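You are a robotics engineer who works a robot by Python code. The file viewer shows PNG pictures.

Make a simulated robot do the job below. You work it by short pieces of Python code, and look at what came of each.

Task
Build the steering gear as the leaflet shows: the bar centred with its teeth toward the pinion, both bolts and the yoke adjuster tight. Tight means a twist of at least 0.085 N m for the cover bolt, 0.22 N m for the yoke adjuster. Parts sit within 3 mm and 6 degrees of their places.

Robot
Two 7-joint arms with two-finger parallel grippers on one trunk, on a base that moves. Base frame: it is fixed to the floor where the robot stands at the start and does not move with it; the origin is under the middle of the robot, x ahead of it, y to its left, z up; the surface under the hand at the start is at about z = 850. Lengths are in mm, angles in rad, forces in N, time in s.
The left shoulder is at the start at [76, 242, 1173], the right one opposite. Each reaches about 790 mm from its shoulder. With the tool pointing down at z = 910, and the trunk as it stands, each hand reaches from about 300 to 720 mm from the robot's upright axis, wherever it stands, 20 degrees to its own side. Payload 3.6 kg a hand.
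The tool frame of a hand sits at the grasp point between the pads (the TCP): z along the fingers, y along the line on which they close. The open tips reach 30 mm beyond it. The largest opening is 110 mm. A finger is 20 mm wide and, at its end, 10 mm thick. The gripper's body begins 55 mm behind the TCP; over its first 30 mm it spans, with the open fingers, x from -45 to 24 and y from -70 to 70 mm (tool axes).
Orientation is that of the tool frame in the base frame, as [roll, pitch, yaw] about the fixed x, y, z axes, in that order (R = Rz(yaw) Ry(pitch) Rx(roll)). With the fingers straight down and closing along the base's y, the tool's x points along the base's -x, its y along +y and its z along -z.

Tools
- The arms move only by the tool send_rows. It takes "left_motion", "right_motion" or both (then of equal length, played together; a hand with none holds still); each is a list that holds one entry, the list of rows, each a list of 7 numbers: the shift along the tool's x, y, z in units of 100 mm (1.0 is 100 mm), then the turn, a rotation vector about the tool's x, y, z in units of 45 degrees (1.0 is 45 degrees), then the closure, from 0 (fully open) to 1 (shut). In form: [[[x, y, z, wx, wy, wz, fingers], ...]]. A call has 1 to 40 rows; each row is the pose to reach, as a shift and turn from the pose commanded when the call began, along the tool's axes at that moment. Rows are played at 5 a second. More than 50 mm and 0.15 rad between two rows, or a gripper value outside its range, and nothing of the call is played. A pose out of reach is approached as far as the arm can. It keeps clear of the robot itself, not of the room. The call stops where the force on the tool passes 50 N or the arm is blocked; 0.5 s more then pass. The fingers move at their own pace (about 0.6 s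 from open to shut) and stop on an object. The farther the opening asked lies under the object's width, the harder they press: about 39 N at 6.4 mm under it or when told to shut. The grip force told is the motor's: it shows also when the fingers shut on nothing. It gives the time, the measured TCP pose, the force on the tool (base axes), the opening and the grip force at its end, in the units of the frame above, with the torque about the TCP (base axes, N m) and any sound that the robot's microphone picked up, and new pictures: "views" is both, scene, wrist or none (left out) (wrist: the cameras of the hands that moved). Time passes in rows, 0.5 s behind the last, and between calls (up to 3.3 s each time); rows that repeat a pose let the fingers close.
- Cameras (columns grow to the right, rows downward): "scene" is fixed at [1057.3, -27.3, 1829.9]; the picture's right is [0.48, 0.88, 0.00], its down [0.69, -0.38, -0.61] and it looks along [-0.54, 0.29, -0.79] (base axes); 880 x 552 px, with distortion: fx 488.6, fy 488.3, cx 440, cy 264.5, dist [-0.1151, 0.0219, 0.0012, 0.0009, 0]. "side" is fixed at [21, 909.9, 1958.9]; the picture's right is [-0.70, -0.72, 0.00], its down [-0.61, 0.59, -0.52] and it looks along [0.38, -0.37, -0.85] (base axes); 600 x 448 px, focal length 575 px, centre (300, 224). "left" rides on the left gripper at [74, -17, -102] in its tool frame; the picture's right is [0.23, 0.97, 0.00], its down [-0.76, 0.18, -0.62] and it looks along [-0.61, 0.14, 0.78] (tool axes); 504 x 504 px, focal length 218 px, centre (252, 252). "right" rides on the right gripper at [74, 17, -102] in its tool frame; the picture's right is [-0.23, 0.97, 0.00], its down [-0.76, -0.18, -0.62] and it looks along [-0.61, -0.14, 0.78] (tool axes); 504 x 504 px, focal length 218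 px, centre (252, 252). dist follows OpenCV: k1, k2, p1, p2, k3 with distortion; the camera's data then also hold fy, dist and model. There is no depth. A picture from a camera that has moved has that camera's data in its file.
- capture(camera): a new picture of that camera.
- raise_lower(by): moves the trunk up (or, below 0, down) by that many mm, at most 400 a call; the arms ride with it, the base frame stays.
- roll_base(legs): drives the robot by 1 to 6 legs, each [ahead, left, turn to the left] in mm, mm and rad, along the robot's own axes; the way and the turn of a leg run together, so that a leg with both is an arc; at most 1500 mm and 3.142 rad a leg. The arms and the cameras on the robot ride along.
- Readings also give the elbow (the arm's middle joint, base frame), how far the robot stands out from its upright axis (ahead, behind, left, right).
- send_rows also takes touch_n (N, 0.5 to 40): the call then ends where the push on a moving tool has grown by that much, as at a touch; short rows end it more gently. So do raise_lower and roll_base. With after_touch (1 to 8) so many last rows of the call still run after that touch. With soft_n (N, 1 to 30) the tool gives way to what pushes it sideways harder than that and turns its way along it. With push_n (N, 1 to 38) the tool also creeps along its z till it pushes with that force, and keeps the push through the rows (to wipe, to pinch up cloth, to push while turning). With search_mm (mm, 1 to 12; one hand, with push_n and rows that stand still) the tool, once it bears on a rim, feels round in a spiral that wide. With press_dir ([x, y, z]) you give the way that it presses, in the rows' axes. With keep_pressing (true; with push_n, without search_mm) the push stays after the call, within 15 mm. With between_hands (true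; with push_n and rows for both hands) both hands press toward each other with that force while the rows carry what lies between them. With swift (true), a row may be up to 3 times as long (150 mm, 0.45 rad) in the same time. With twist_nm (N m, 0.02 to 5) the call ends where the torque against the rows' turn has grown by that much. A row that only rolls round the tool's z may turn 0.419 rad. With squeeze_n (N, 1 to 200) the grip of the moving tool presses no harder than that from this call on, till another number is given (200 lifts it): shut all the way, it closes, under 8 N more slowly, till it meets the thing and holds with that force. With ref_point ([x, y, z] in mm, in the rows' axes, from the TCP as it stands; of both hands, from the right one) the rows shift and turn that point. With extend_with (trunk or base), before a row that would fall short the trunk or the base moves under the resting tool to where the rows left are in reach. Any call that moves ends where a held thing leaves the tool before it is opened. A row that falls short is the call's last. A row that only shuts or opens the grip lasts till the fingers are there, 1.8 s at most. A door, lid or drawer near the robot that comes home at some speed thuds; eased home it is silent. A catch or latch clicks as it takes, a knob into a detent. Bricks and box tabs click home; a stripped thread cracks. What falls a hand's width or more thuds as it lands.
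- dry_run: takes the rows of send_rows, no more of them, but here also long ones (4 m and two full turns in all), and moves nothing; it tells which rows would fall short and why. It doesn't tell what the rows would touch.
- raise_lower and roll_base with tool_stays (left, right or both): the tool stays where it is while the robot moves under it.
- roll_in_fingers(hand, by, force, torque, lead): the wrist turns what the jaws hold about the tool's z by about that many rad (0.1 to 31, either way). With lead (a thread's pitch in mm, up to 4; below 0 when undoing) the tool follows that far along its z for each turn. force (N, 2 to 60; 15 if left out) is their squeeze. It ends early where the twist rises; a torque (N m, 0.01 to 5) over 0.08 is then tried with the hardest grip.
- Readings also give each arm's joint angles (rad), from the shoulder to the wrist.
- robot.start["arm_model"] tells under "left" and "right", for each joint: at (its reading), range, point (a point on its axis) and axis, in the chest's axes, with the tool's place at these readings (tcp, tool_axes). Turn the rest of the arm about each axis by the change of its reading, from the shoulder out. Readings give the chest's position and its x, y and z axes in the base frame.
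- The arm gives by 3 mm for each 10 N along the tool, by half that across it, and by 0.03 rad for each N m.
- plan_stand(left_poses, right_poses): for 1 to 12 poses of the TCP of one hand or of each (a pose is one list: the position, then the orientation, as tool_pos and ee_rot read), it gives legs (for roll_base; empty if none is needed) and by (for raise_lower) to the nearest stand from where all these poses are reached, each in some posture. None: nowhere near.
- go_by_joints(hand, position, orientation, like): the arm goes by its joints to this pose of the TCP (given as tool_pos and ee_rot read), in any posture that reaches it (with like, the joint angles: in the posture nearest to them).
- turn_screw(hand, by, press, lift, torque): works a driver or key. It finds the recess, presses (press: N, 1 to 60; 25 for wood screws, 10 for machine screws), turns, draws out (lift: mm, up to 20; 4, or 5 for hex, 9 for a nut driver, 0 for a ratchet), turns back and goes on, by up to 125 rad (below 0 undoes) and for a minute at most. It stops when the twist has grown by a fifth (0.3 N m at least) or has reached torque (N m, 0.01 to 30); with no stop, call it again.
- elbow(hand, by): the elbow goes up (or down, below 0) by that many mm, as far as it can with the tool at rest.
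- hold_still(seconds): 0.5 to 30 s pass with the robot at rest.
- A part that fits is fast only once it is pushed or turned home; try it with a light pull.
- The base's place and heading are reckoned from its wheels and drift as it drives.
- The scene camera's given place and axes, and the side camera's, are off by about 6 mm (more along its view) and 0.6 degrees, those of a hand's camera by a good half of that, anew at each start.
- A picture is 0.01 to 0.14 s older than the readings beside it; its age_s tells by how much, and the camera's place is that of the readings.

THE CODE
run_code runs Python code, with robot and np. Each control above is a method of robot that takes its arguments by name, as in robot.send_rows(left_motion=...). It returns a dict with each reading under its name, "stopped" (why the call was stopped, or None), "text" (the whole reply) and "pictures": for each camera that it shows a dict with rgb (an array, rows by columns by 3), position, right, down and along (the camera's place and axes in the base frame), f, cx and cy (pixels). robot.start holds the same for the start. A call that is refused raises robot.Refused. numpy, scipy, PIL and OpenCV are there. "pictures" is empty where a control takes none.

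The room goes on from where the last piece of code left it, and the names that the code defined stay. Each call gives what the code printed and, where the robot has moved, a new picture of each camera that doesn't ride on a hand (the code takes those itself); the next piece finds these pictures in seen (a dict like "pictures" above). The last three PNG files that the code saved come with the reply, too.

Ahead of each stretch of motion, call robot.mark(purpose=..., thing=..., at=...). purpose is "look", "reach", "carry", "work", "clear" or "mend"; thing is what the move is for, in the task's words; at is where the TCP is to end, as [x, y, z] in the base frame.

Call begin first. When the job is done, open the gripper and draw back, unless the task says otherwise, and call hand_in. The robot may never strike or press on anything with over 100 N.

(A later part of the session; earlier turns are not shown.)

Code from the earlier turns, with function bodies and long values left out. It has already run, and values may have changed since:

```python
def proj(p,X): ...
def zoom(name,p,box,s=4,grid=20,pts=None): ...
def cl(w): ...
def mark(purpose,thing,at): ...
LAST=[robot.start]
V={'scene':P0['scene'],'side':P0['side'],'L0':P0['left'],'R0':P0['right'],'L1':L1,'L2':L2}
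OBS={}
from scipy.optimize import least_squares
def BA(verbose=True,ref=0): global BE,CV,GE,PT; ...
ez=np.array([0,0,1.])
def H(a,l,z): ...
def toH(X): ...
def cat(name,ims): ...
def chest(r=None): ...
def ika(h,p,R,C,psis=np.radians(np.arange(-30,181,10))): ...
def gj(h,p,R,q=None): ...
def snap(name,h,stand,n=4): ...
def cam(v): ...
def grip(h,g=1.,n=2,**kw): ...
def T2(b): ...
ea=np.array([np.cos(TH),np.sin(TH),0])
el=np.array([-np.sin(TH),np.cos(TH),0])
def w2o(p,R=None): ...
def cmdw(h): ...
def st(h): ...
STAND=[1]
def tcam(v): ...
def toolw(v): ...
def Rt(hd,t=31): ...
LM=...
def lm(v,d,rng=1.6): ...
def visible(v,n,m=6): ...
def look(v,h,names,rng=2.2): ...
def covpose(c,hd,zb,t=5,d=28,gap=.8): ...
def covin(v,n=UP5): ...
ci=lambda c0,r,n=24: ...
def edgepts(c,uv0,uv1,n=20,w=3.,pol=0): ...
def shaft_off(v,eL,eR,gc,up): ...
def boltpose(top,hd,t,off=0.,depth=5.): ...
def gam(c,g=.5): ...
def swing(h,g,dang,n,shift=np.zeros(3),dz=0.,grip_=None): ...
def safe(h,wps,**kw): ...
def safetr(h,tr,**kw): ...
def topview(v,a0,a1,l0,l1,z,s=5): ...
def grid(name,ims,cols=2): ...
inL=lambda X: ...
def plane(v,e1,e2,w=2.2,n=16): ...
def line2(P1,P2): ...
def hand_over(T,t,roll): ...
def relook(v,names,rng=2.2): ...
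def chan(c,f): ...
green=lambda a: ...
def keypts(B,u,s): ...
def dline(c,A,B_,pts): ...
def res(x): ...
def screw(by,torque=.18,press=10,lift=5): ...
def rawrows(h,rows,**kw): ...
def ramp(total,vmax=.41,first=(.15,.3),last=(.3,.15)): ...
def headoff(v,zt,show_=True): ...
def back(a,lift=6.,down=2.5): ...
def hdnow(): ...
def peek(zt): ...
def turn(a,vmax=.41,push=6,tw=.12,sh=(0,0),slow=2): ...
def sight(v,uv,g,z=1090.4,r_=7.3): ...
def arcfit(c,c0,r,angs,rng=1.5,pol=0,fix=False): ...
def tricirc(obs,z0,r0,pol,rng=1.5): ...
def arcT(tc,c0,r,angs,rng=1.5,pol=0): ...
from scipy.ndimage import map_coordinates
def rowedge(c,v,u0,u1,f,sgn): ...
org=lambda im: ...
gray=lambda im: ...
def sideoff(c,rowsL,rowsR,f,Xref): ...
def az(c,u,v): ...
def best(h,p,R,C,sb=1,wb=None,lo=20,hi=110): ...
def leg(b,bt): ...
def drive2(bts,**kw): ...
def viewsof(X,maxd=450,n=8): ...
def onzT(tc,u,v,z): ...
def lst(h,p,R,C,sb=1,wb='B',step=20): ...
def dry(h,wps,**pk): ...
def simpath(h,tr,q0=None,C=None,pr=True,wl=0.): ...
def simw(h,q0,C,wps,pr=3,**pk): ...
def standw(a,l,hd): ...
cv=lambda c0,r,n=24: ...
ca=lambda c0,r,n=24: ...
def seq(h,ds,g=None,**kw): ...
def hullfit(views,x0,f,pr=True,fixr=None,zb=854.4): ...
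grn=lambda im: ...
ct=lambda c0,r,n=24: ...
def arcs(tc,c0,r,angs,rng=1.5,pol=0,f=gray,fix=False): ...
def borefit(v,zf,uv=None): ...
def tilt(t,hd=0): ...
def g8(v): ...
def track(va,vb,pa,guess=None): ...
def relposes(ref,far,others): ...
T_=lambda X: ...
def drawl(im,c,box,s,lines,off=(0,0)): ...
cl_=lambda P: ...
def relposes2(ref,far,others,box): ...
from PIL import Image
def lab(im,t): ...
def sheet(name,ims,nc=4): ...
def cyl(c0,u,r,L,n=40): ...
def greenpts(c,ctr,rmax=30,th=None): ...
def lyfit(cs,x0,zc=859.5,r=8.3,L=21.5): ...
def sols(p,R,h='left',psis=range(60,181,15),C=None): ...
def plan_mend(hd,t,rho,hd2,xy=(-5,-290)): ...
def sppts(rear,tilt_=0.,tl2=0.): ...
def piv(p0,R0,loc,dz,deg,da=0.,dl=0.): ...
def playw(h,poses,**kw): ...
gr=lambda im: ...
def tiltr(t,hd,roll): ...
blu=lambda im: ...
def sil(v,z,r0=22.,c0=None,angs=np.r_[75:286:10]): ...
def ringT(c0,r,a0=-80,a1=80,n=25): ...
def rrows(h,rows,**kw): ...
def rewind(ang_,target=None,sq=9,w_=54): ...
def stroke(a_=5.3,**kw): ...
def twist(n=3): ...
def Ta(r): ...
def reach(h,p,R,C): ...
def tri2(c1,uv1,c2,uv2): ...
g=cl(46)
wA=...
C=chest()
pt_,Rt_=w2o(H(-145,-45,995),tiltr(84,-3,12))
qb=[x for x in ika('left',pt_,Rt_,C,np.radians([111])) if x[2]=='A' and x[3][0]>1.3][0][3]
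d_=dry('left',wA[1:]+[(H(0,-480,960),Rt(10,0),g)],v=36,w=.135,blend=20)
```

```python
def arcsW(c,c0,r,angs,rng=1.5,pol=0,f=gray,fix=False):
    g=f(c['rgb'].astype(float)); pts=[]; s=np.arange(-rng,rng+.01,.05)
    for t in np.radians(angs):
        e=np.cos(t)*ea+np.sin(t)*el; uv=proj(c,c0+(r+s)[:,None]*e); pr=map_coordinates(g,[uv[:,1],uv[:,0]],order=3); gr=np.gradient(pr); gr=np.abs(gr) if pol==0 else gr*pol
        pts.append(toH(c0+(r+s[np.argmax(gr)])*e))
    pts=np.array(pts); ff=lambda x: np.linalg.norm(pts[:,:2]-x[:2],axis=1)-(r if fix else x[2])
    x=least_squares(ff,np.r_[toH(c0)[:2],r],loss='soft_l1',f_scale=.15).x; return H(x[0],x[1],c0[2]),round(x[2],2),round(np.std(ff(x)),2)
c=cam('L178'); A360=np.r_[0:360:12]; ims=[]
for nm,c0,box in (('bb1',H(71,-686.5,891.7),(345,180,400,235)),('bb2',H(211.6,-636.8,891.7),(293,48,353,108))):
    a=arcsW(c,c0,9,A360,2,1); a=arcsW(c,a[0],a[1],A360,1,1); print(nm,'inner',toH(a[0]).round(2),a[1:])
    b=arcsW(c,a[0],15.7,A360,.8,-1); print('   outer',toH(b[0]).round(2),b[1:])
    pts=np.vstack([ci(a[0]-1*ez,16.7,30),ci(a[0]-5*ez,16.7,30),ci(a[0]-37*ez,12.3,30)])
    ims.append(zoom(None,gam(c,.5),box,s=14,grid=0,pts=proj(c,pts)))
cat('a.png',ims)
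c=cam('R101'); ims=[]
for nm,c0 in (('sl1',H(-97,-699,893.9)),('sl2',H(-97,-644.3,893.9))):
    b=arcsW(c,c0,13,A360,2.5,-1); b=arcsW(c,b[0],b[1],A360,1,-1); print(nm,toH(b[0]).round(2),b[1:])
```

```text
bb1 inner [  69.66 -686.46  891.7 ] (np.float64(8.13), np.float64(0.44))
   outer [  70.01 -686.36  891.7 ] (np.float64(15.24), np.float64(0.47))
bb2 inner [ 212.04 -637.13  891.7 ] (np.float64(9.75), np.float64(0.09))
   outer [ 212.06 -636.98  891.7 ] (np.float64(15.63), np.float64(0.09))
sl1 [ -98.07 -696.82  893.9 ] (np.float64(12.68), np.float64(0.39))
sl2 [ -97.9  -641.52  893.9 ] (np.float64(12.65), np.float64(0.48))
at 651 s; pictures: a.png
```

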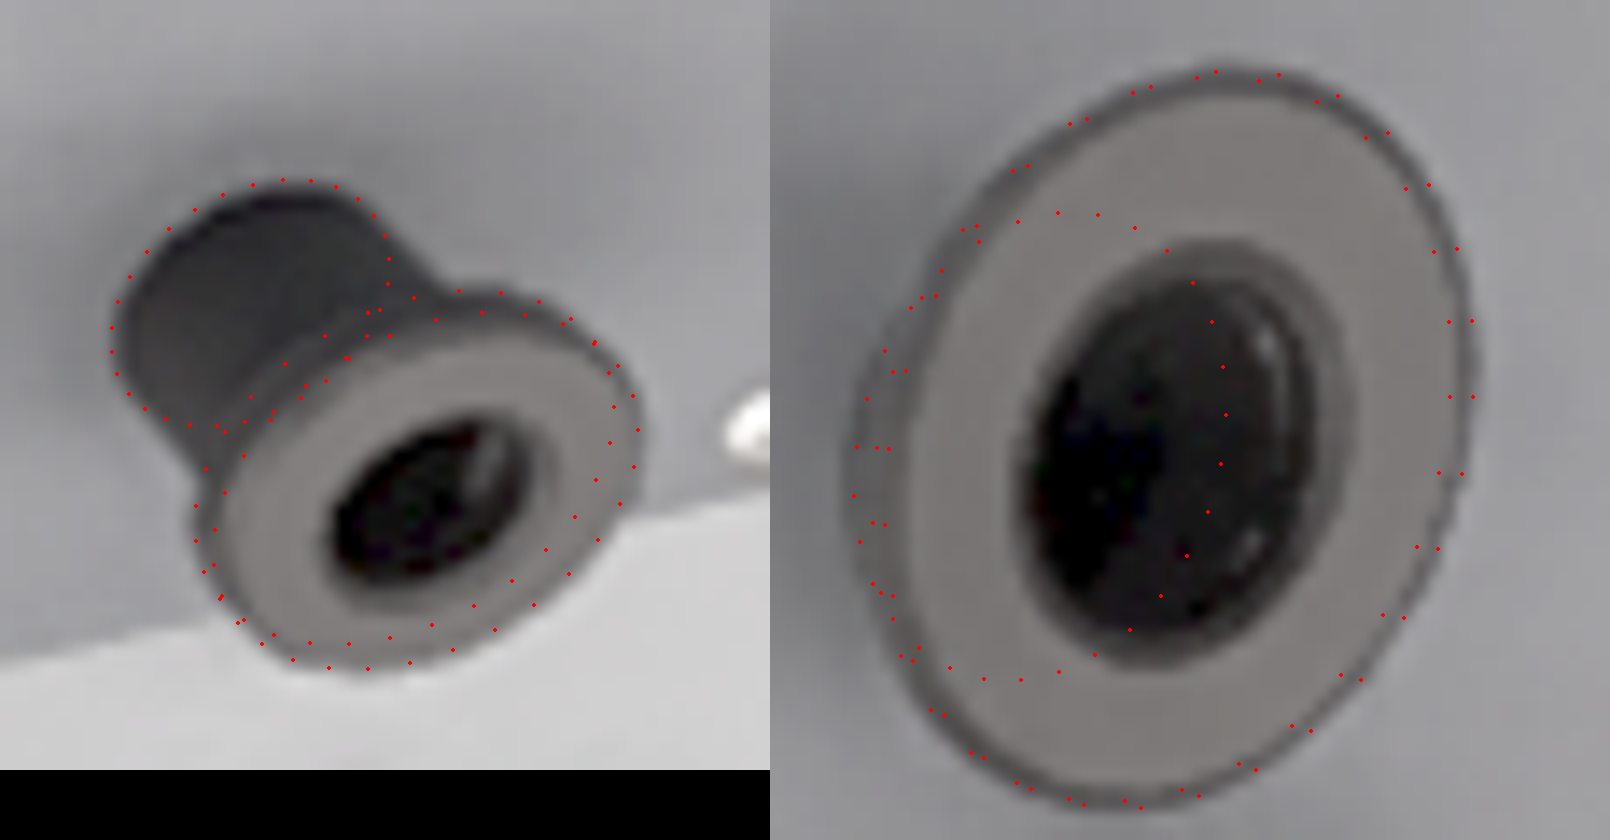

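```python
RG1=Rt(-25,0); g=cl(46)
wps=[(H(207,-630,970),RG1,g),(H(212,-637,942),RG1,g)]
print(dry('left',wps+[(H(212,-637,916),RG1,g)],v=28,w=.12,blend=15))
r=safe('left',wps,v=28,w=.12,blend=15)
c=look('L179','left',['sC','sD','pg1','pg2','pg3','pg4'])
def bushfit(v,c0):
    c=cam(v); a=arcsW(c,c0,9.7,A360,1.8,1); a=arcsW(c,a[0],a[1],A360,.7,1); b=arcsW(c,a[0],15.6,A360,.8,-1)
    pt,Rr=toolw(v); print(v,'inner',toH(a[0]).round(2),a[1:],'outer',toH(b[0]).round(2),b[1:],'tool',toH(pt).round(2),'in tool',(Rr.T@((a[0]+b[0])/2-pt)).round(2)); return (a[0]+b[0])/2
b2=bushfit('L179',H(212,-637,891.5))
zoom('a.png',gam(c,.6),(200,150,310,250),s=8,grid=0,pts=proj(c,np.vstack([ci(b2,15.6),ci(b2,9.7)])))
```

```text
(8, 'every row is in reach')
t 652.8 stopped: None
  left [680.6 -64.4 942.5] F [-0.9, -1.3, -0.2] mean None T [0.0, -0.02, -0.02] w 46.3 gf 0.0 q [1.604, 0.183, -1.503, 0.646, -2.251, 1.827, -0.058]
   H cmd [ 212. -637.  942.] meas [ 210.58 -636.69  942.5 ] F(a,l,z) [-1.05 -1.18 -0.2 ] T [-0.   -0.02 -0.02]
L179 reg [ 0.28  0.21 -1.13  0.05 -0.04  0.17] {'sD': 0.2, 'pg1': 0.1, 'pg3': 0.6, 'pg4': 0.2} tool [ 211.12 -637.34  942.49]
L179 inner [ 210.85 -635.64  891.5 ] (np.float64(9.32), np.float64(0.36)) outer [ 211.33 -636.24  891.5 ] (np.float64(15.47), np.float64(0.48)) tool [ 211.12 -637.34  942.49] in tool [-0.65 -1.09 50.99]
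at 653 s; pictures: scene, side, a.png
```

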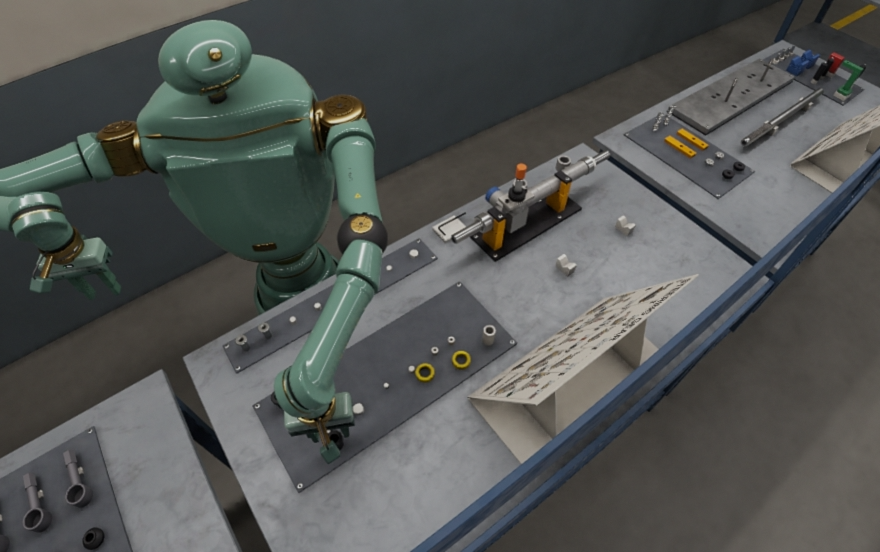

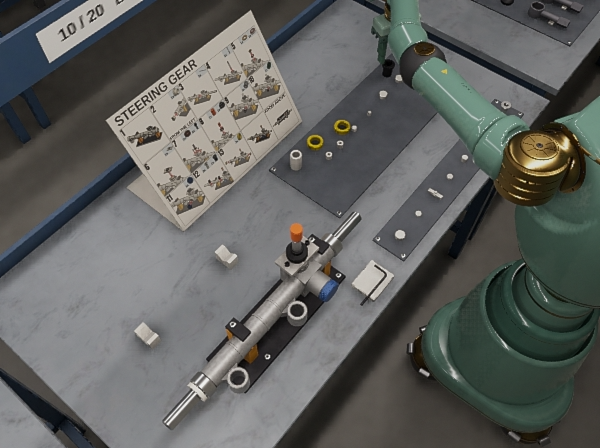

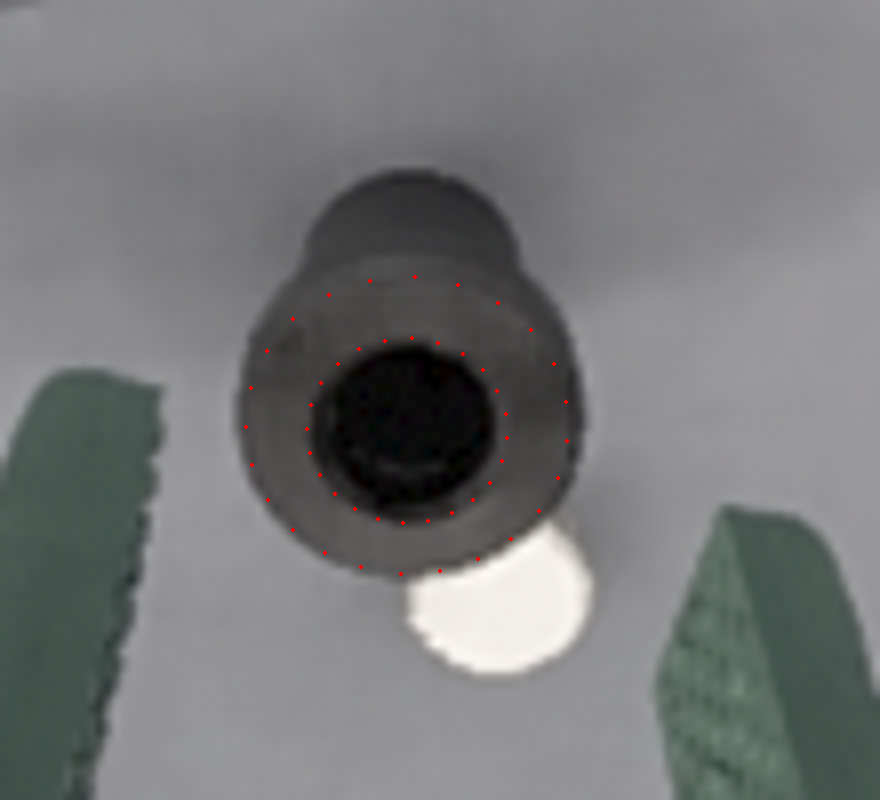

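```python
p,R=cmdw('left'); d=R@np.array([0,-.6,25.0])
r=safe('left',[(p+d,R,cl(42))],v=11,w=.1,touch_n=4)
c=look('L180','left',['sC','sD','pg1','pg2','pg3'])
def flangefit(v,z,r0=17.,angs=np.r_[-125:-55:7,55:125:7],pol=1,c0=None):
    tc=tcam(v); c0=np.array([0,0,z]) if c0 is None else np.array(c0,float)
    a=arcs(tc,c0,r0,angs,2.,pol); return arcs(tc,a[0],a[1],angs,.8,pol)
pt,Rr=toolw('L180'); print('top at tool z',pt[2]-891.8, 'centre',Rr.T@(H(211.9,-636.8,891.8)-pt))
zt=pt[2]-891.8
a=flangefit('L180',zt+1.2,angs=np.r_[60:140:8,220:300:8]); print(a)
tc=tcam('L180'); zoom('a.png',gam(c,.6),(200,165,310,265),s=8,grid=0,pts=proj(tc,np.vstack([ringT((0,0,zt),15.6,0,360,30),ringT((0,0,zt),9.7,0,360,20)])))
```

```text
t 654.6 stopped: None
  left [682.1 -64.5 918.1] F [-0.2, -0.5, -0.3] mean None T [-0.01, 0.02, -0.01] w 42.3 gf 0.2 q [1.564, 0.159, -1.499, 0.588, -2.246, 1.777, -0.065]
   H cmd [ 212.25 -636.46  917.  ] meas [ 212.06 -636.94  918.1 ] F(a,l,z) [-0.26 -0.47 -0.3 ] T [-0.01  0.02 -0.01]
L180 reg [ 0.33  0.67 -0.35  0.17  0.01  0.45] {'sD': 0.4, 'pg3': 0.4} tool [ 211.55 -637.5   917.32]
top at tool z 25.52382786437886 centre [ 0.15 -0.66 25.53]
(array([-0.56, -0.27, 26.72]), np.float64(17.12), np.float64(0.19))
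at 655 s; pictures: scene, side, a.png
```

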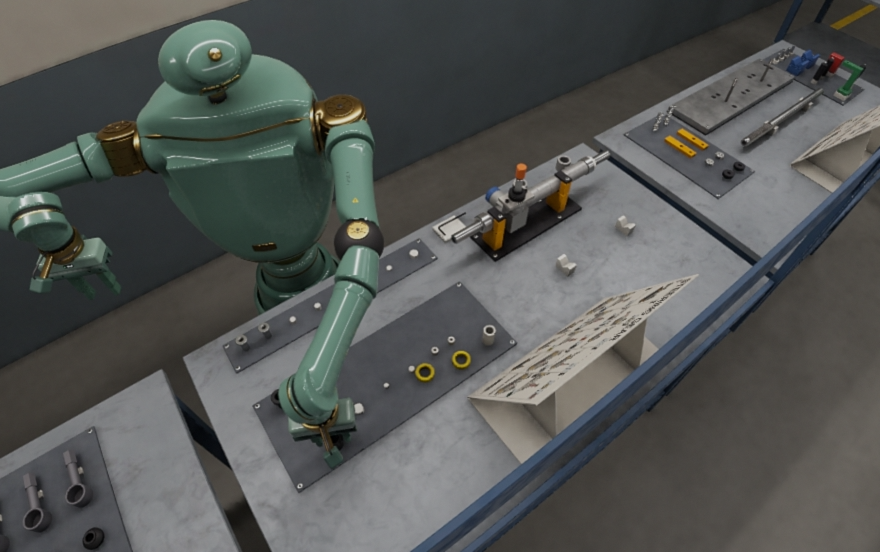

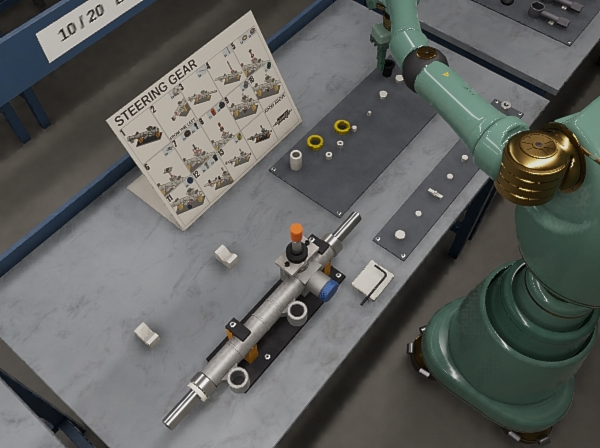

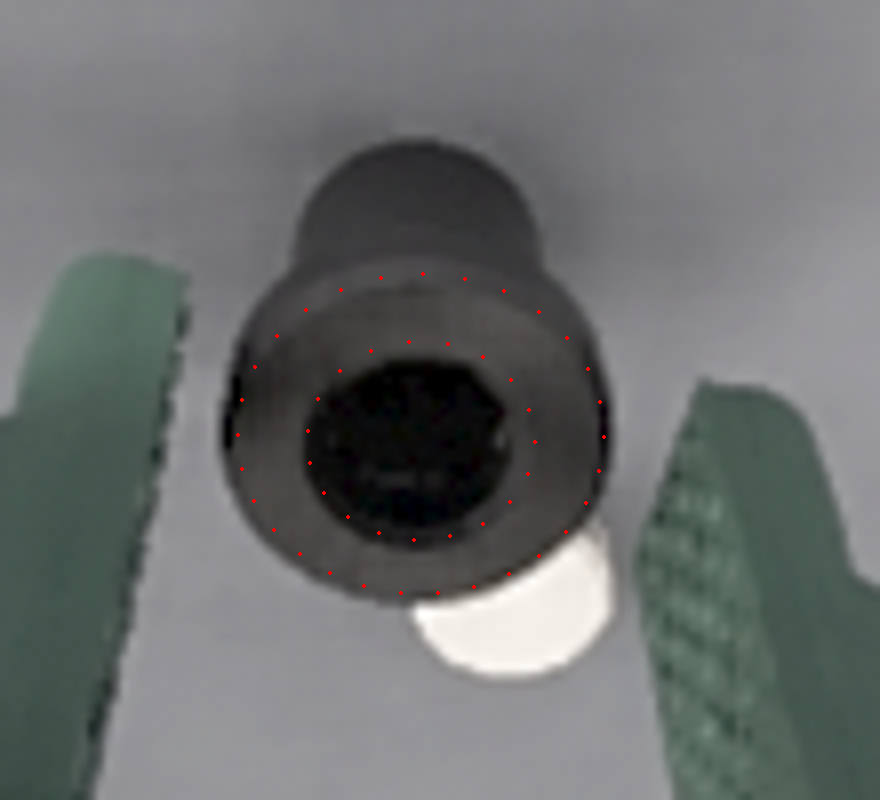

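```python
r=grip('left',1.,n=4,squeeze_n=26)
snap('L181','left',6)
p,R=cmdw('left'); g=1.
def toear(p,R,E,hdE,zE=1036,zmid=1005):
    return [(p+40*ez,R,g),(H((toH(p)[0]-130)/2,(toH(p)[1]-230)/2,zmid-10),Rt(-10,0),g),(H(-135,-210,zmid),Rt(0,0),g),(H(-155,0,zmid+10),Rt(hdE*.6,0),g),(H(-115,E[1]-45,zE+12),Rt(hdE,0),g),(H(E[0],E[1],zE+8),Rt(hdE,0),g),(H(E[0],E[1],zE),Rt(hdE,0),g)]
for zmid in (1005,1040):
    wps=toear(p,R,(-60.4,238.3),25,zmid=zmid)
    print(dry('left',wps+[(H(-60.4,238.3,988),Rt(25,0),g)],v=38,w=.13,blend=35))
    simw('left',np.array(LAST[0]['left_joint angles']),chest(),wps,v=38,blend=35)
cat('a.png',[zoom(None,gam(V[v],.6),(200,165,310,265),s=7,grid=0) for v in ('L180','L181')])
```

```text
t 656.0 stopped: None
  left [681.9 -64.8 918.4] F [-1.7, 0.1, 1.2] mean [-0.21, 0.54, 1.07] T [0.03, 0.06, 0.02] w 32.8 gf 23.3 q [1.564, 0.154, -1.499, 0.578, -2.243, 1.778, -0.072]
(32, 'left hand would fall short: row 13, 14, 15, 16, 17, 18, 19, 20, 21, 22, 23, 24, 25, 26, 27, 28 (row 13: joint 4 at its end (1 is at the shoulder); short by 34.0 mm and 0.')
31 margins [ 1.34 -0.21  1.02 -0.29  0.56  0.84  2.08] end [ 1.31  2.13 -1.54  0.84 -1.75  1.78 -0.92] elb [-238.   16. 1242.]
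(32, 'left hand would fall short: row 13, 14, 15, 16, 17, 18, 19, 20, 21, 22, 23, 24, 25, 26, 27 (row 13: joint 4 at its end (1 is at the shoulder); short by 24.0 mm and 0.017 ')
31 margins [ 1.3  -0.21  1.06 -0.27  0.57  0.75  2.06] end [ 1.43  2.12 -1.5   0.84 -1.94  1.87 -0.94] elb [-242.   18. 1228.]
at 656 s; pictures: scene, side, a.png
```

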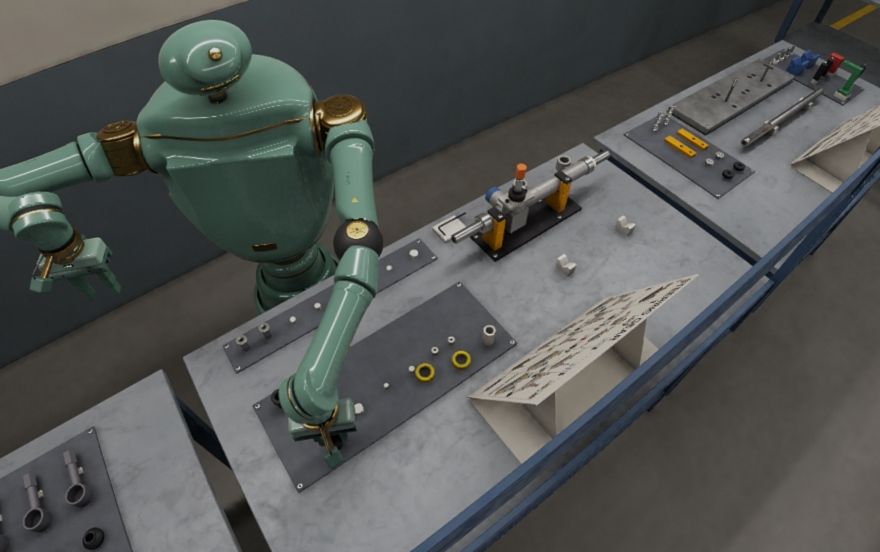

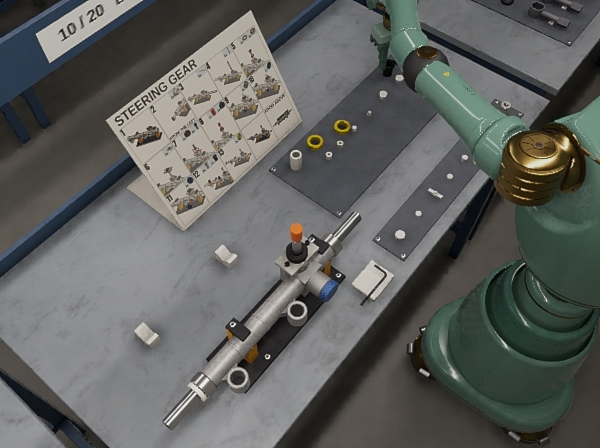

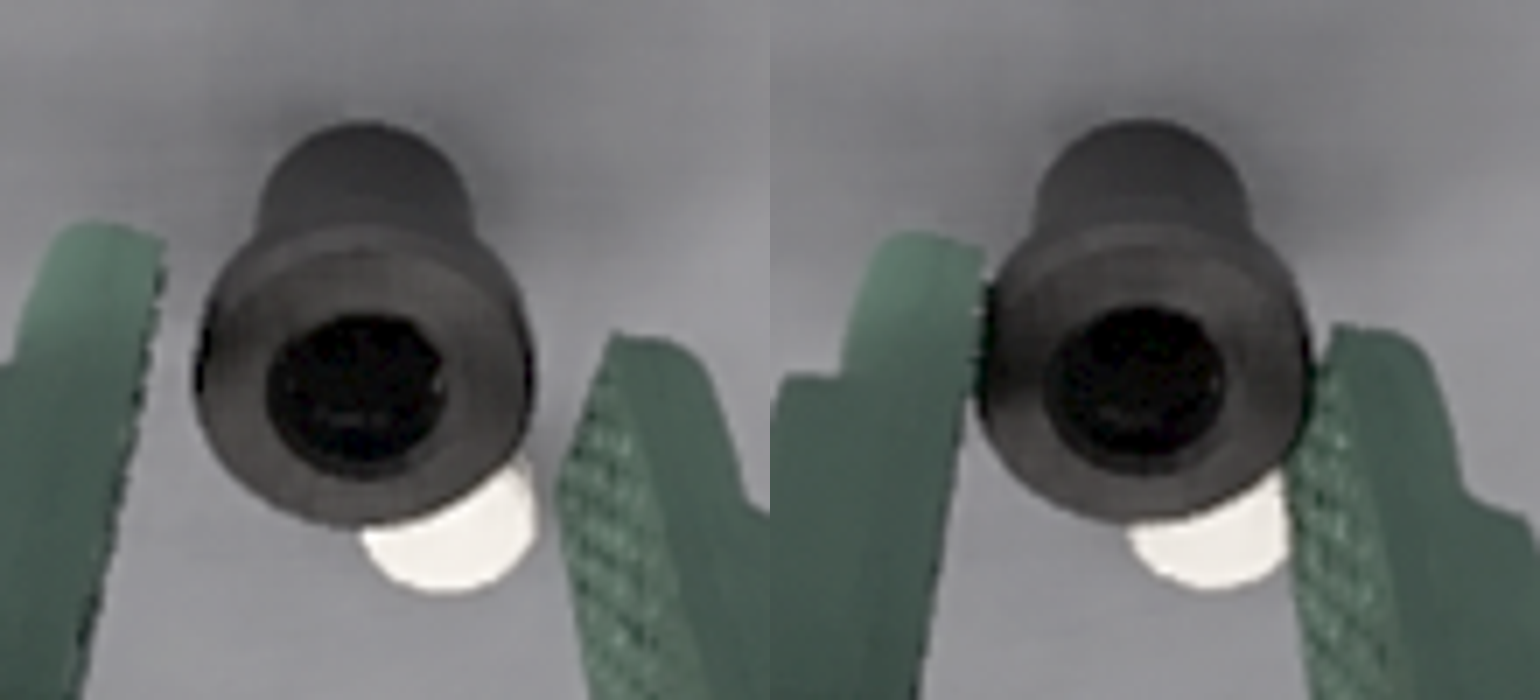

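```python
def toear(p,R,E,hdE,zE=1036,g=1.,first=None):
    a_,l_,_=toH(p)
    w=[(p+45*ez,R,g)]+(first or [])+[(H(125,-380,1030),Rt(-12,0),g),(H(85,-40,1066),Rt(hdE*.4,0),g)]
    if E[1]>150: w+=[(H(10,170,1062),Rt(hdE*.9,0),g)]
    else: w+=[(H(25,85,1062),Rt(hdE*.9,0),g)]
    return w+[(H(E[0],E[1],zE+20),Rt(hdE,0),g),(H(E[0],E[1],zE),Rt(hdE,0),g)]
wps=toear(p,R,(-60.4,238.3),25)
print(dry('left',wps+[(H(-60.4,238.3,988),Rt(25,0),g)],v=38,w=.13,blend=35))
q=simw('left',np.array(LAST[0]['left_joint angles']),chest(),wps,v=38,blend=35)
w1=toear(p,R,(-60.6,75.2),0)
print(dry('left',w1+[(H(-60.6,75.2,988),Rt(0,0),g)],v=38,w=.13,blend=35))
q=simw('left',np.array(LAST[0]['left_joint angles']),chest(),w1,v=38,blend=35)
```

```text
(30, 'every row is in reach')
29 margins [1.22 0.45 1.06 0.54 0.55 0.64 1.98] end [ 1.63  2.11 -1.42  0.84 -2.27  2.03 -1.01] elb [-243.   21. 1202.]
(28, 'every row is in reach')
27 margins [1.22 0.16 1.06 0.54 0.55 0.64 2.14] end [ 1.72  2.41 -1.44  1.78 -2.27  2.1  -0.85] elb [-336.   14. 1188.]
at 656 s; pictures: scene, side
```

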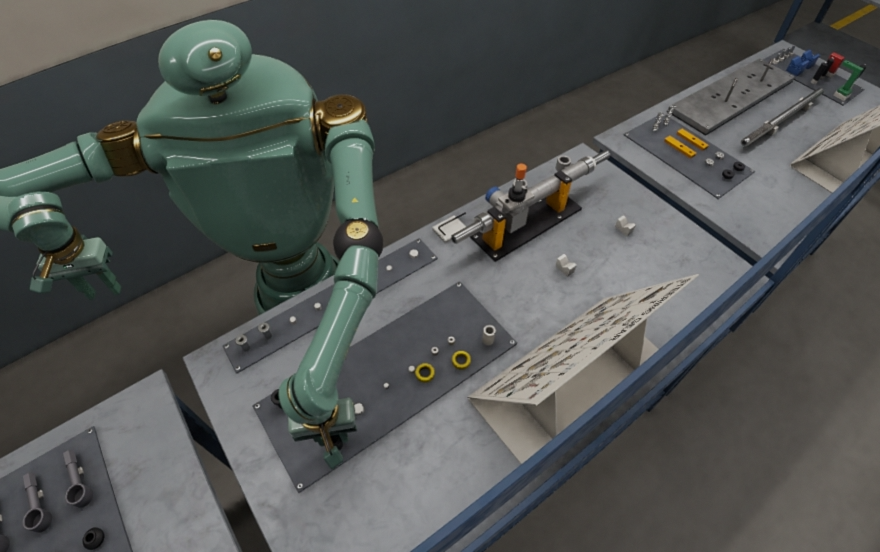

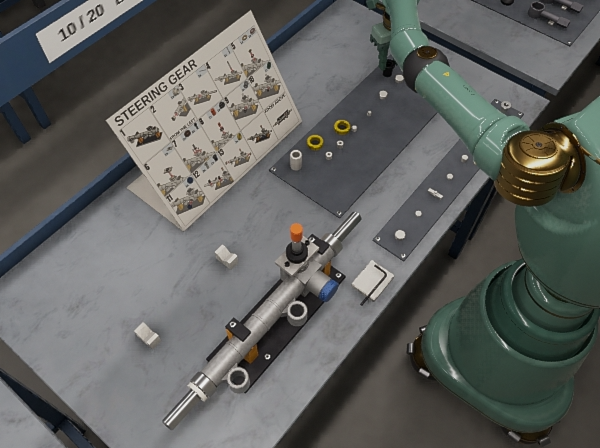

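```python
mark('carry','black bush',H(-60.4,238.3,989))
r=safe('left',wps,v=36,w=.13,blend=35)
c=look('L182','left',['fB','fC','clL'])
Image.fromarray(c['rgb']).resize((1008,1008),Image.LANCZOS).save('b.png')
pt,Rr=toolw('L182'); print('ear in tool',Rr.T@(PT['ear2']-pt))
zoom('a.png',gam(c,.6),(200,135,310,255),s=8,grid=0,pts=proj(c,np.vstack([ci(PT['ear2'],18.6,30),ci(PT['ear2'],12.8,30)])))
```

```text
t 663.2 stopped: None
  left [ 326.1  778.5 1034.9] F [-0.3, 0.4, -0.4] mean None T [-0.01, 0.01, -0.03] w 32.2 gf 20.9 q [1.6, 2.098, -1.433, 0.822, -2.222, 2.014, -1.012]
   H cmd [ -60.4  238.3 1036. ] meas [ -58.36  237.28 1034.9 ] F(a,l,z) [-0.25  0.43 -0.4 ] T [-0.01  0.01 -0.03]
L182 reg [-2.31 -1.    0.28  0.01 -0.05 -0.14] {'fB': 0.3, 'fC': 1.5, 'clL': 0.4} tool [ -57.87  237.47 1034.47]
ear in tool [-1.52 -1.9  75.04]
at 663 s; pictures: scene, side, b.png, a.png
```

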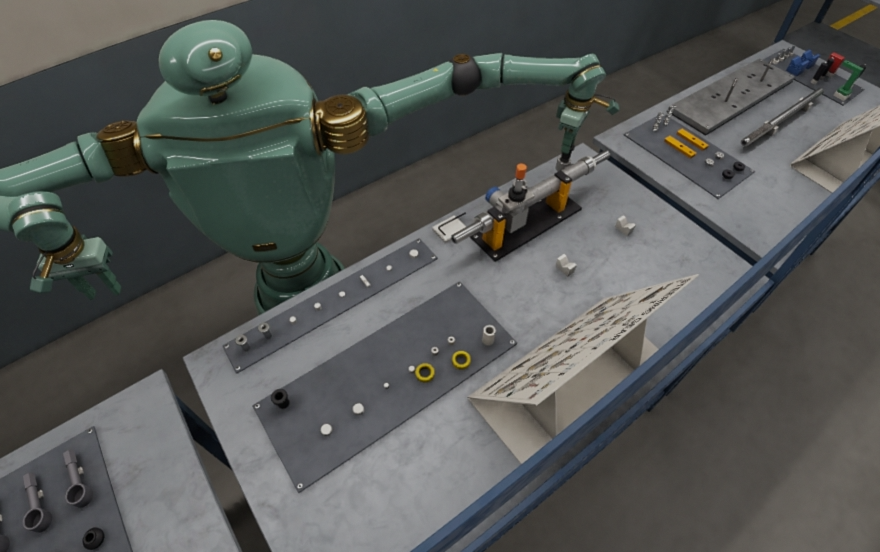

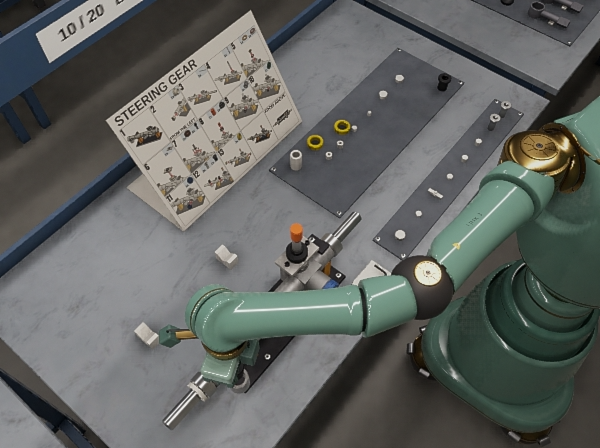

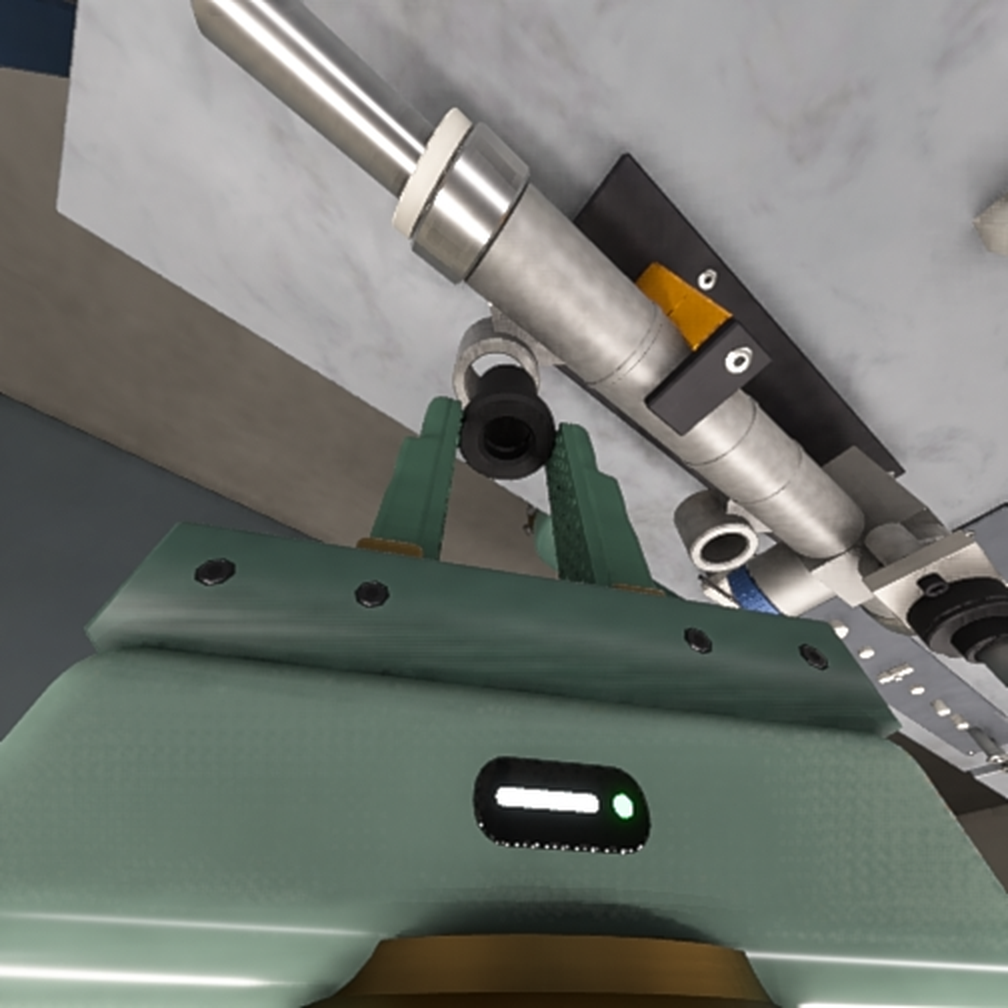

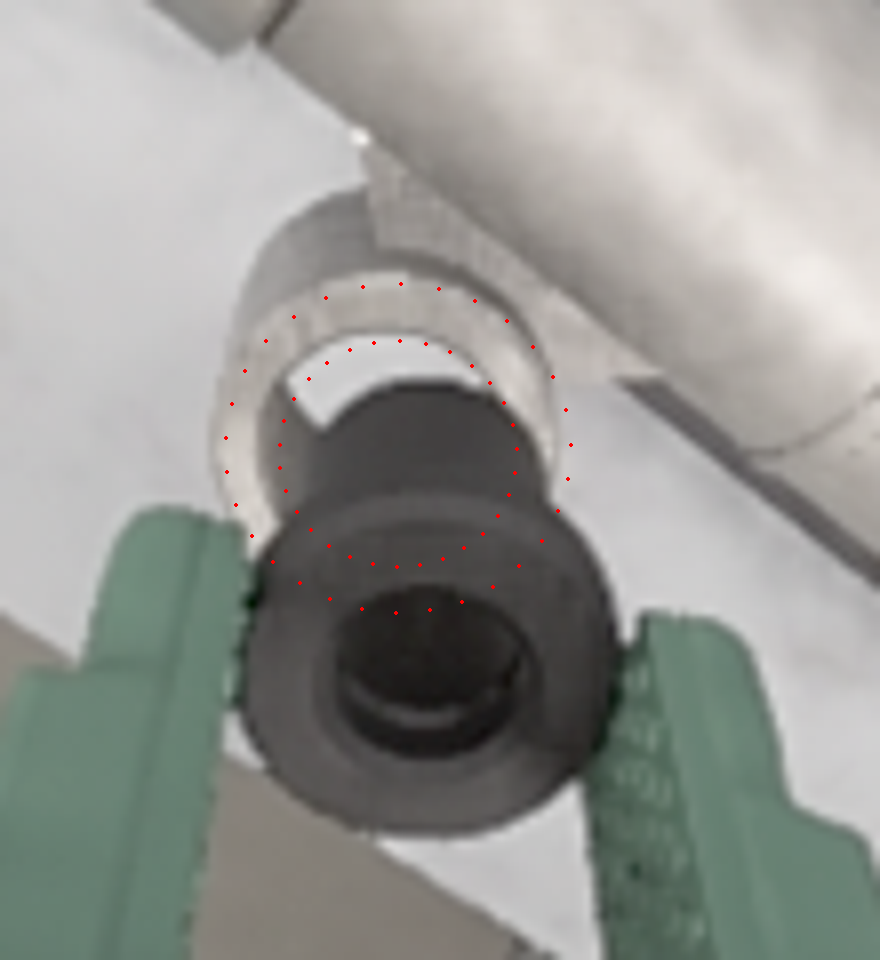

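```python
tc=tcam('L182')
c0=np.array([-.5,-3.2,75.2])
a=arcs(tc,c0,13.8,np.r_[-110:20:7],1.5,0); print('ear inner',a)
b=arcs(tc,c0,19,np.r_[-125:60:7],1.3,-1); print('ear outer',b)
def bottomfit(v,zb,r0=12.2,angs=np.r_[-65:45:6]):
    tc=tcam(v); a=arcs(tc,np.array([0,0,zb]),r0,angs,2.,1,fix=True); return arcs(tc,a[0],r0,angs,.8,1,fix=True)
for v in ('L180','L181','L182'): print(v,'bottom',bottomfit(v,61.5),'flange',flangefit(v,26.7,angs=np.r_[130:230:8]) if v=='L182' else '')
zoom('a.png',gam(V['L182'],.6),(215,155,285,215),s=13,grid=0,pts=proj(tc,np.vstack([ringT(a[0],a[1],0,360,40),ringT(b[0],b[1],0,360,40),ringT(bottomfit('L182',61.5)[0],12.2,-90,70,20)])))
```

```text
ear inner (array([-2.59, -2.85, 75.2 ]), np.float64(14.34), np.float64(0.23))
ear outer (array([-0.34, -3.32, 75.2 ]), np.float64(18.14), np.float64(0.47))
L180 bottom (array([ 0.64, -0.36, 61.5 ]), np.float64(12.2), np.float64(0.09)) flange 
L181 bottom (array([ 1.14,  0.33, 61.5 ]), np.float64(12.2), np.float64(0.07)) flange 
L182 bottom (array([ 1.12,  0.47, 61.5 ]), np.float64(12.2), np.float64(0.13)) flange (array([ 0.03,  0.55, 26.7 ]), np.float64(17.14), np.float64(0.14))
at 663 s; pictures: a.png
```

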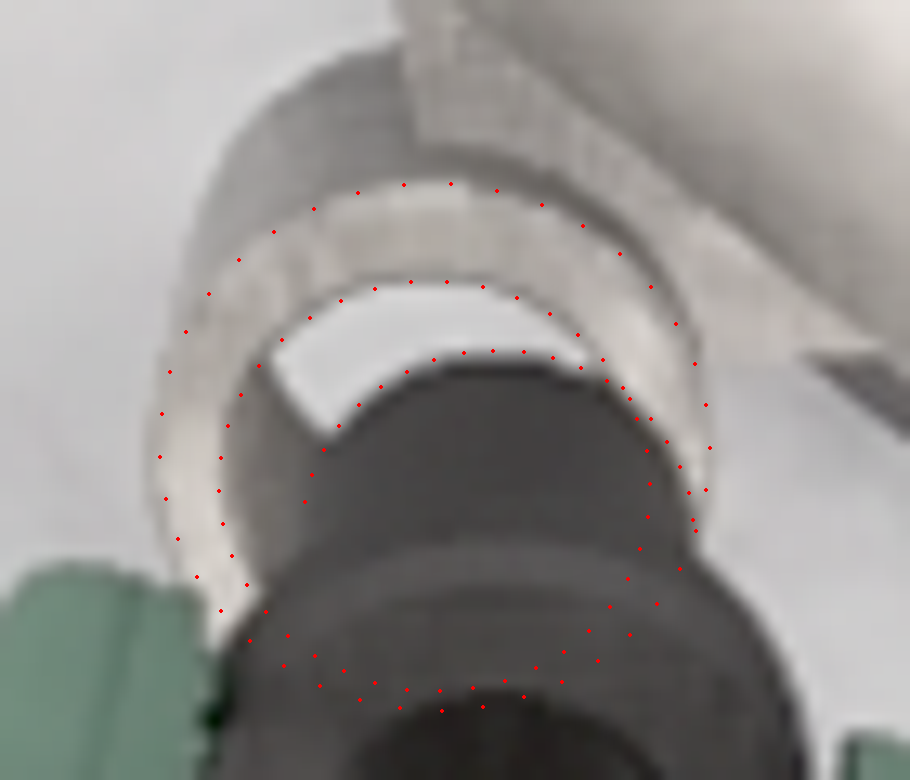

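```python
p,R=cmdw('left'); d=R@np.array([-1.3,-3.4,0])
r=playw('left',[(p+d*.6-2*ez,R,1.),(p+d-5.5*ez,R,1.),(p+d-8.5*ez,R,1.),(p+d-9.5*ez,R,1.)],touch_n=4)
c=look('L183','left',['fB','fC','clL']); tc=tcam('L183'); pt,Rr=toolw('L183'); ze=pt[2]-959.3; print(ze)
def earfit(v,ze,c0=(0,0)):
    tc=tcam(v); b=arcs(tc,np.array([*c0,ze]),18.4,np.r_[-120:60:6],1.5,-1); return arcs(tc,b[0],18.3,np.r_[-120:60:6],.7,-1,fix=True)
b=earfit('L183',ze); print(b, earfit('L182',75.2,(-.5,-3.3)))
zoom('a.png',gam(V['L183'],.6),(215,155,285,215),s=13,grid=0,pts=proj(tc,np.vstack([ringT(b[0],b[1],0,360,40),ringT((.5,.5,ze),18.3,0,360,12)])))
```

```text
t 664.2 stopped: None
  left [ 325.5  782.5 1025.4] F [0.0, 0.2, 0.5] mean None T [-0.03, 0.01, 0.02] w 32.2 gf 20.6 q [1.628, 2.096, -1.466, 0.806, -2.213, 1.991, -1.016]
   H cmd [ -63.02  240.83 1026.5 ] meas [ -58.56  241.32 1025.4 ] F(a,l,z) [0.02 0.2  0.5 ] T [-0.03  0.01  0.02]
L183 reg [-1.12 -1.62 -0.83 -0.03 -0.13 -0.03] {'fB': 0.2, 'fC': 3.1, 'clL': 0.4} tool [ -60.91  240.09 1024.42]
65.12422624104511
(array([-0.05,  0.28, 65.12]), np.float64(18.3), np.float64(0.55)) (array([-0.51, -3.14, 75.2 ]), np.float64(18.3), np.float64(0.22))
at 664 s; pictures: scene, side, a.png
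```

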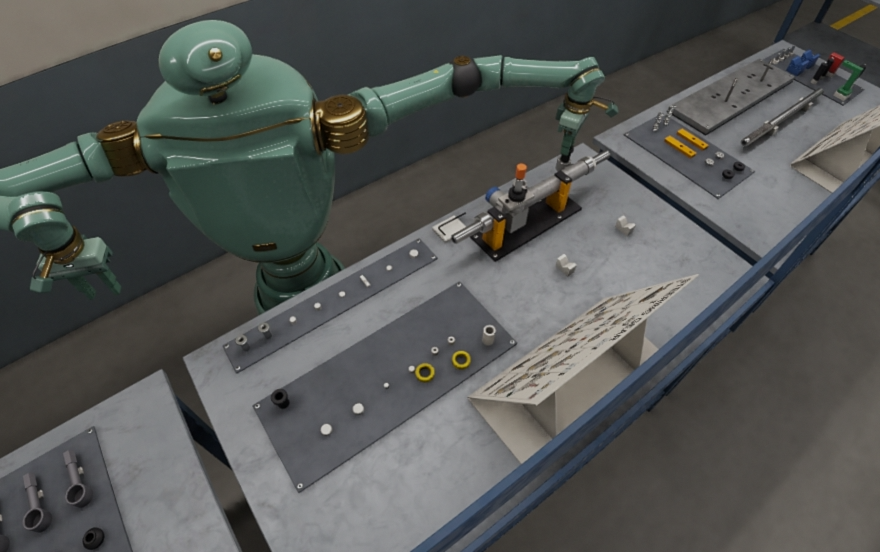

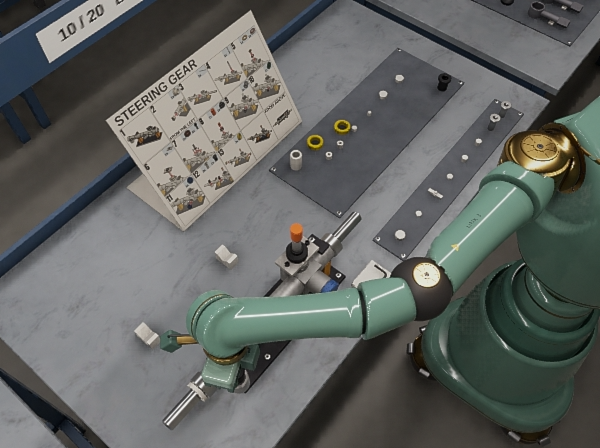

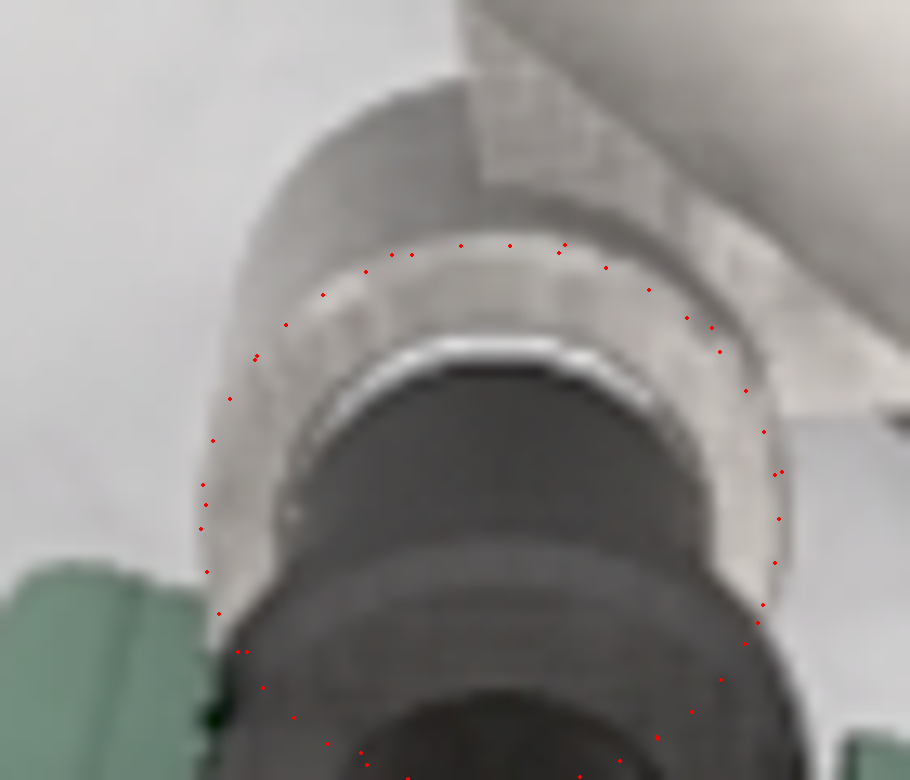

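```python
r=seq('left',[(0,0,-z_) for z_ in (2.5,5,8,12,17,22,26,29,31,33,35,37)],touch_n=6)
print(r['text'][r['text'].find('heard'):][:40] if 'heard' in r['text'] else 'no sound')
c=look('L184','left',['fB','fC','clL']); pt,Rr=toolw('L184'); print('ear top at tool z',pt[2]-959.3)
zoom('a.png',gam(V['L184'],.6),(205,160,305,260),s=9,grid=10)
```

```text
t 665.5 stopped: stopped in row 4 (left hand): the force on the tool changed by as much as was asked; the commanded pose now lies on the row's line, as far along as the tool got
  left [ 324.3  781.6 1021. ] F [-1.2, -2.5, 2.3] mean None T [-0.09, 0.09, -0.01] w 32.2 gf 20.5 q [1.637, 2.091, -1.484, 0.799, -2.206, 1.979, -1.012]
   H cmd [ -59.68  240.71 1020.05] meas [ -59.85  240.54 1021.  ] F(a,l,z) [-1.49 -2.34  2.3 ] T [-0.08  0.1  -0.01]
no sound
L184 reg [-0.78  0.65  1.17 -0.04  0.06 -0.05] {'fB': 0.8, 'fC': 1.6, 'clL': 0.1} tool [ -60.95  240.65 1022.19]
ear top at tool z 62.89495133292212
at 666 s; pictures: scene, side, a.png
```

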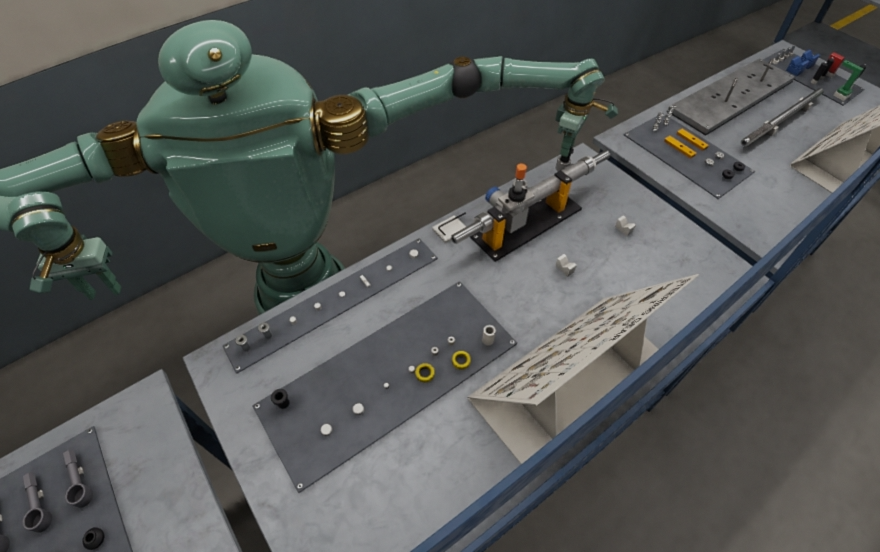

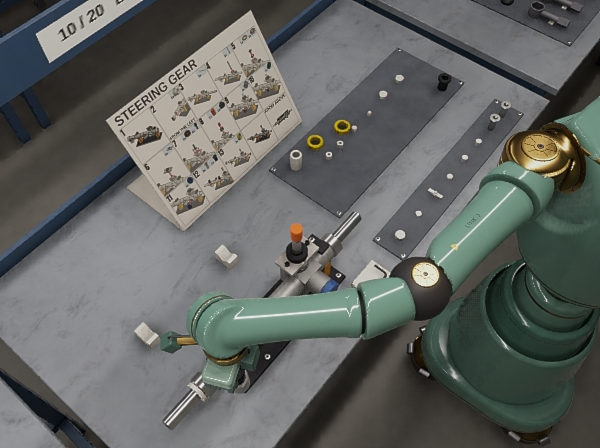

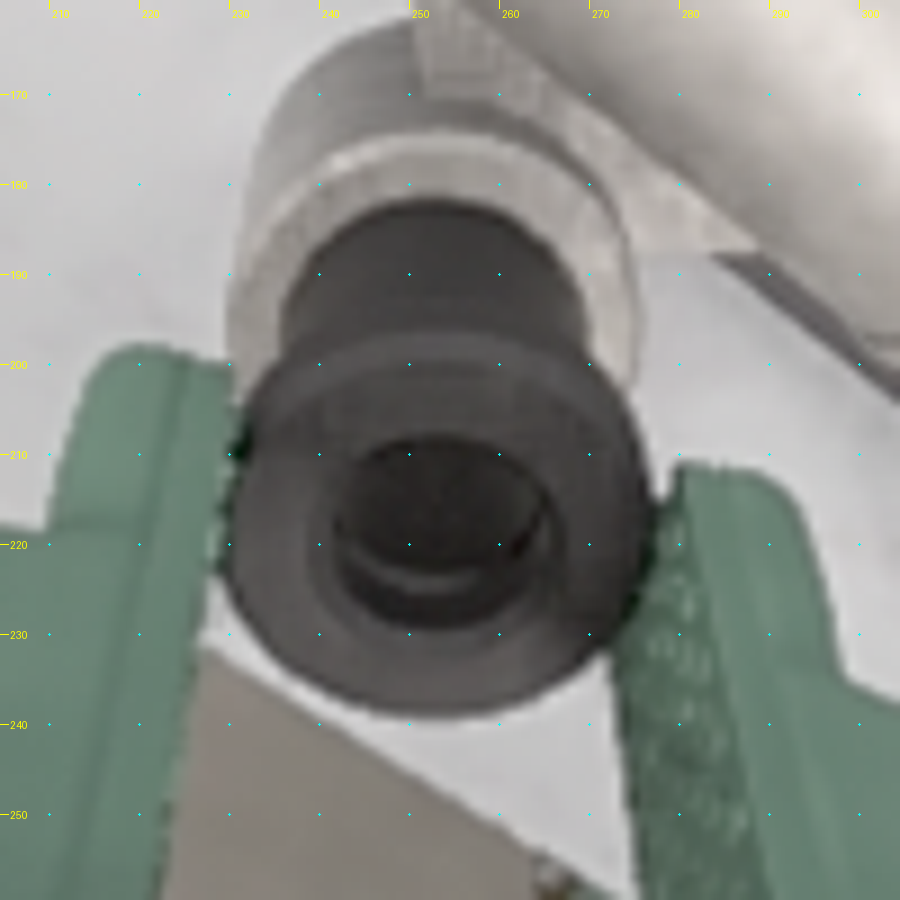

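```python
r=seq('left',[(-.5,-.7,-z_) for z_ in (.5,2,4,7,11,16,21,25,28,30,32,34)],touch_n=12)
print(r['text'][r['text'].find('heard'):][:40] if 'heard' in r['text'] else 'no sound')
c=look('L185','left',['fB','fC','clL']); pt,Rr=toolw('L185'); print('ear top at tool z',pt[2]-959.3)
zoom('a.png',gam(V['L185'],.6),(205,160,305,260),s=9,grid=10)
```

```text
t 668.7 stopped: stopped in row 12 (left hand): the force on the tool changed by as much as was asked; the commanded pose now lies on the row's line, as far along as the tool got
  left [321.8 782.  991.8] F [-1.9, -3.5, 3.6] mean None T [-0.01, 0.06, 0.04] w 32.1 gf 20.7 q [1.724, 2.101, -1.583, 0.822, -2.185, 1.908, -0.962]
   | heard: snap
   H cmd [-60.81 241.33 990.67] meas [-62.3  241.19 991.8 ] F(a,l,z) [-2.31 -3.24  3.6 ] T [-0.    0.06  0.04]
heard: snap
stopped in row 12 (left hand
L185 reg [-1.51 -1.09 -0.36 -0.2  -0.    0.05] {'fB': 0.2, 'fC': 0.7, 'clL': 0.3} tool [-61.83 238.82 992.24]
ear top at tool z 32.936652111243006
at 669 s; pictures: scene, side, a.png
```

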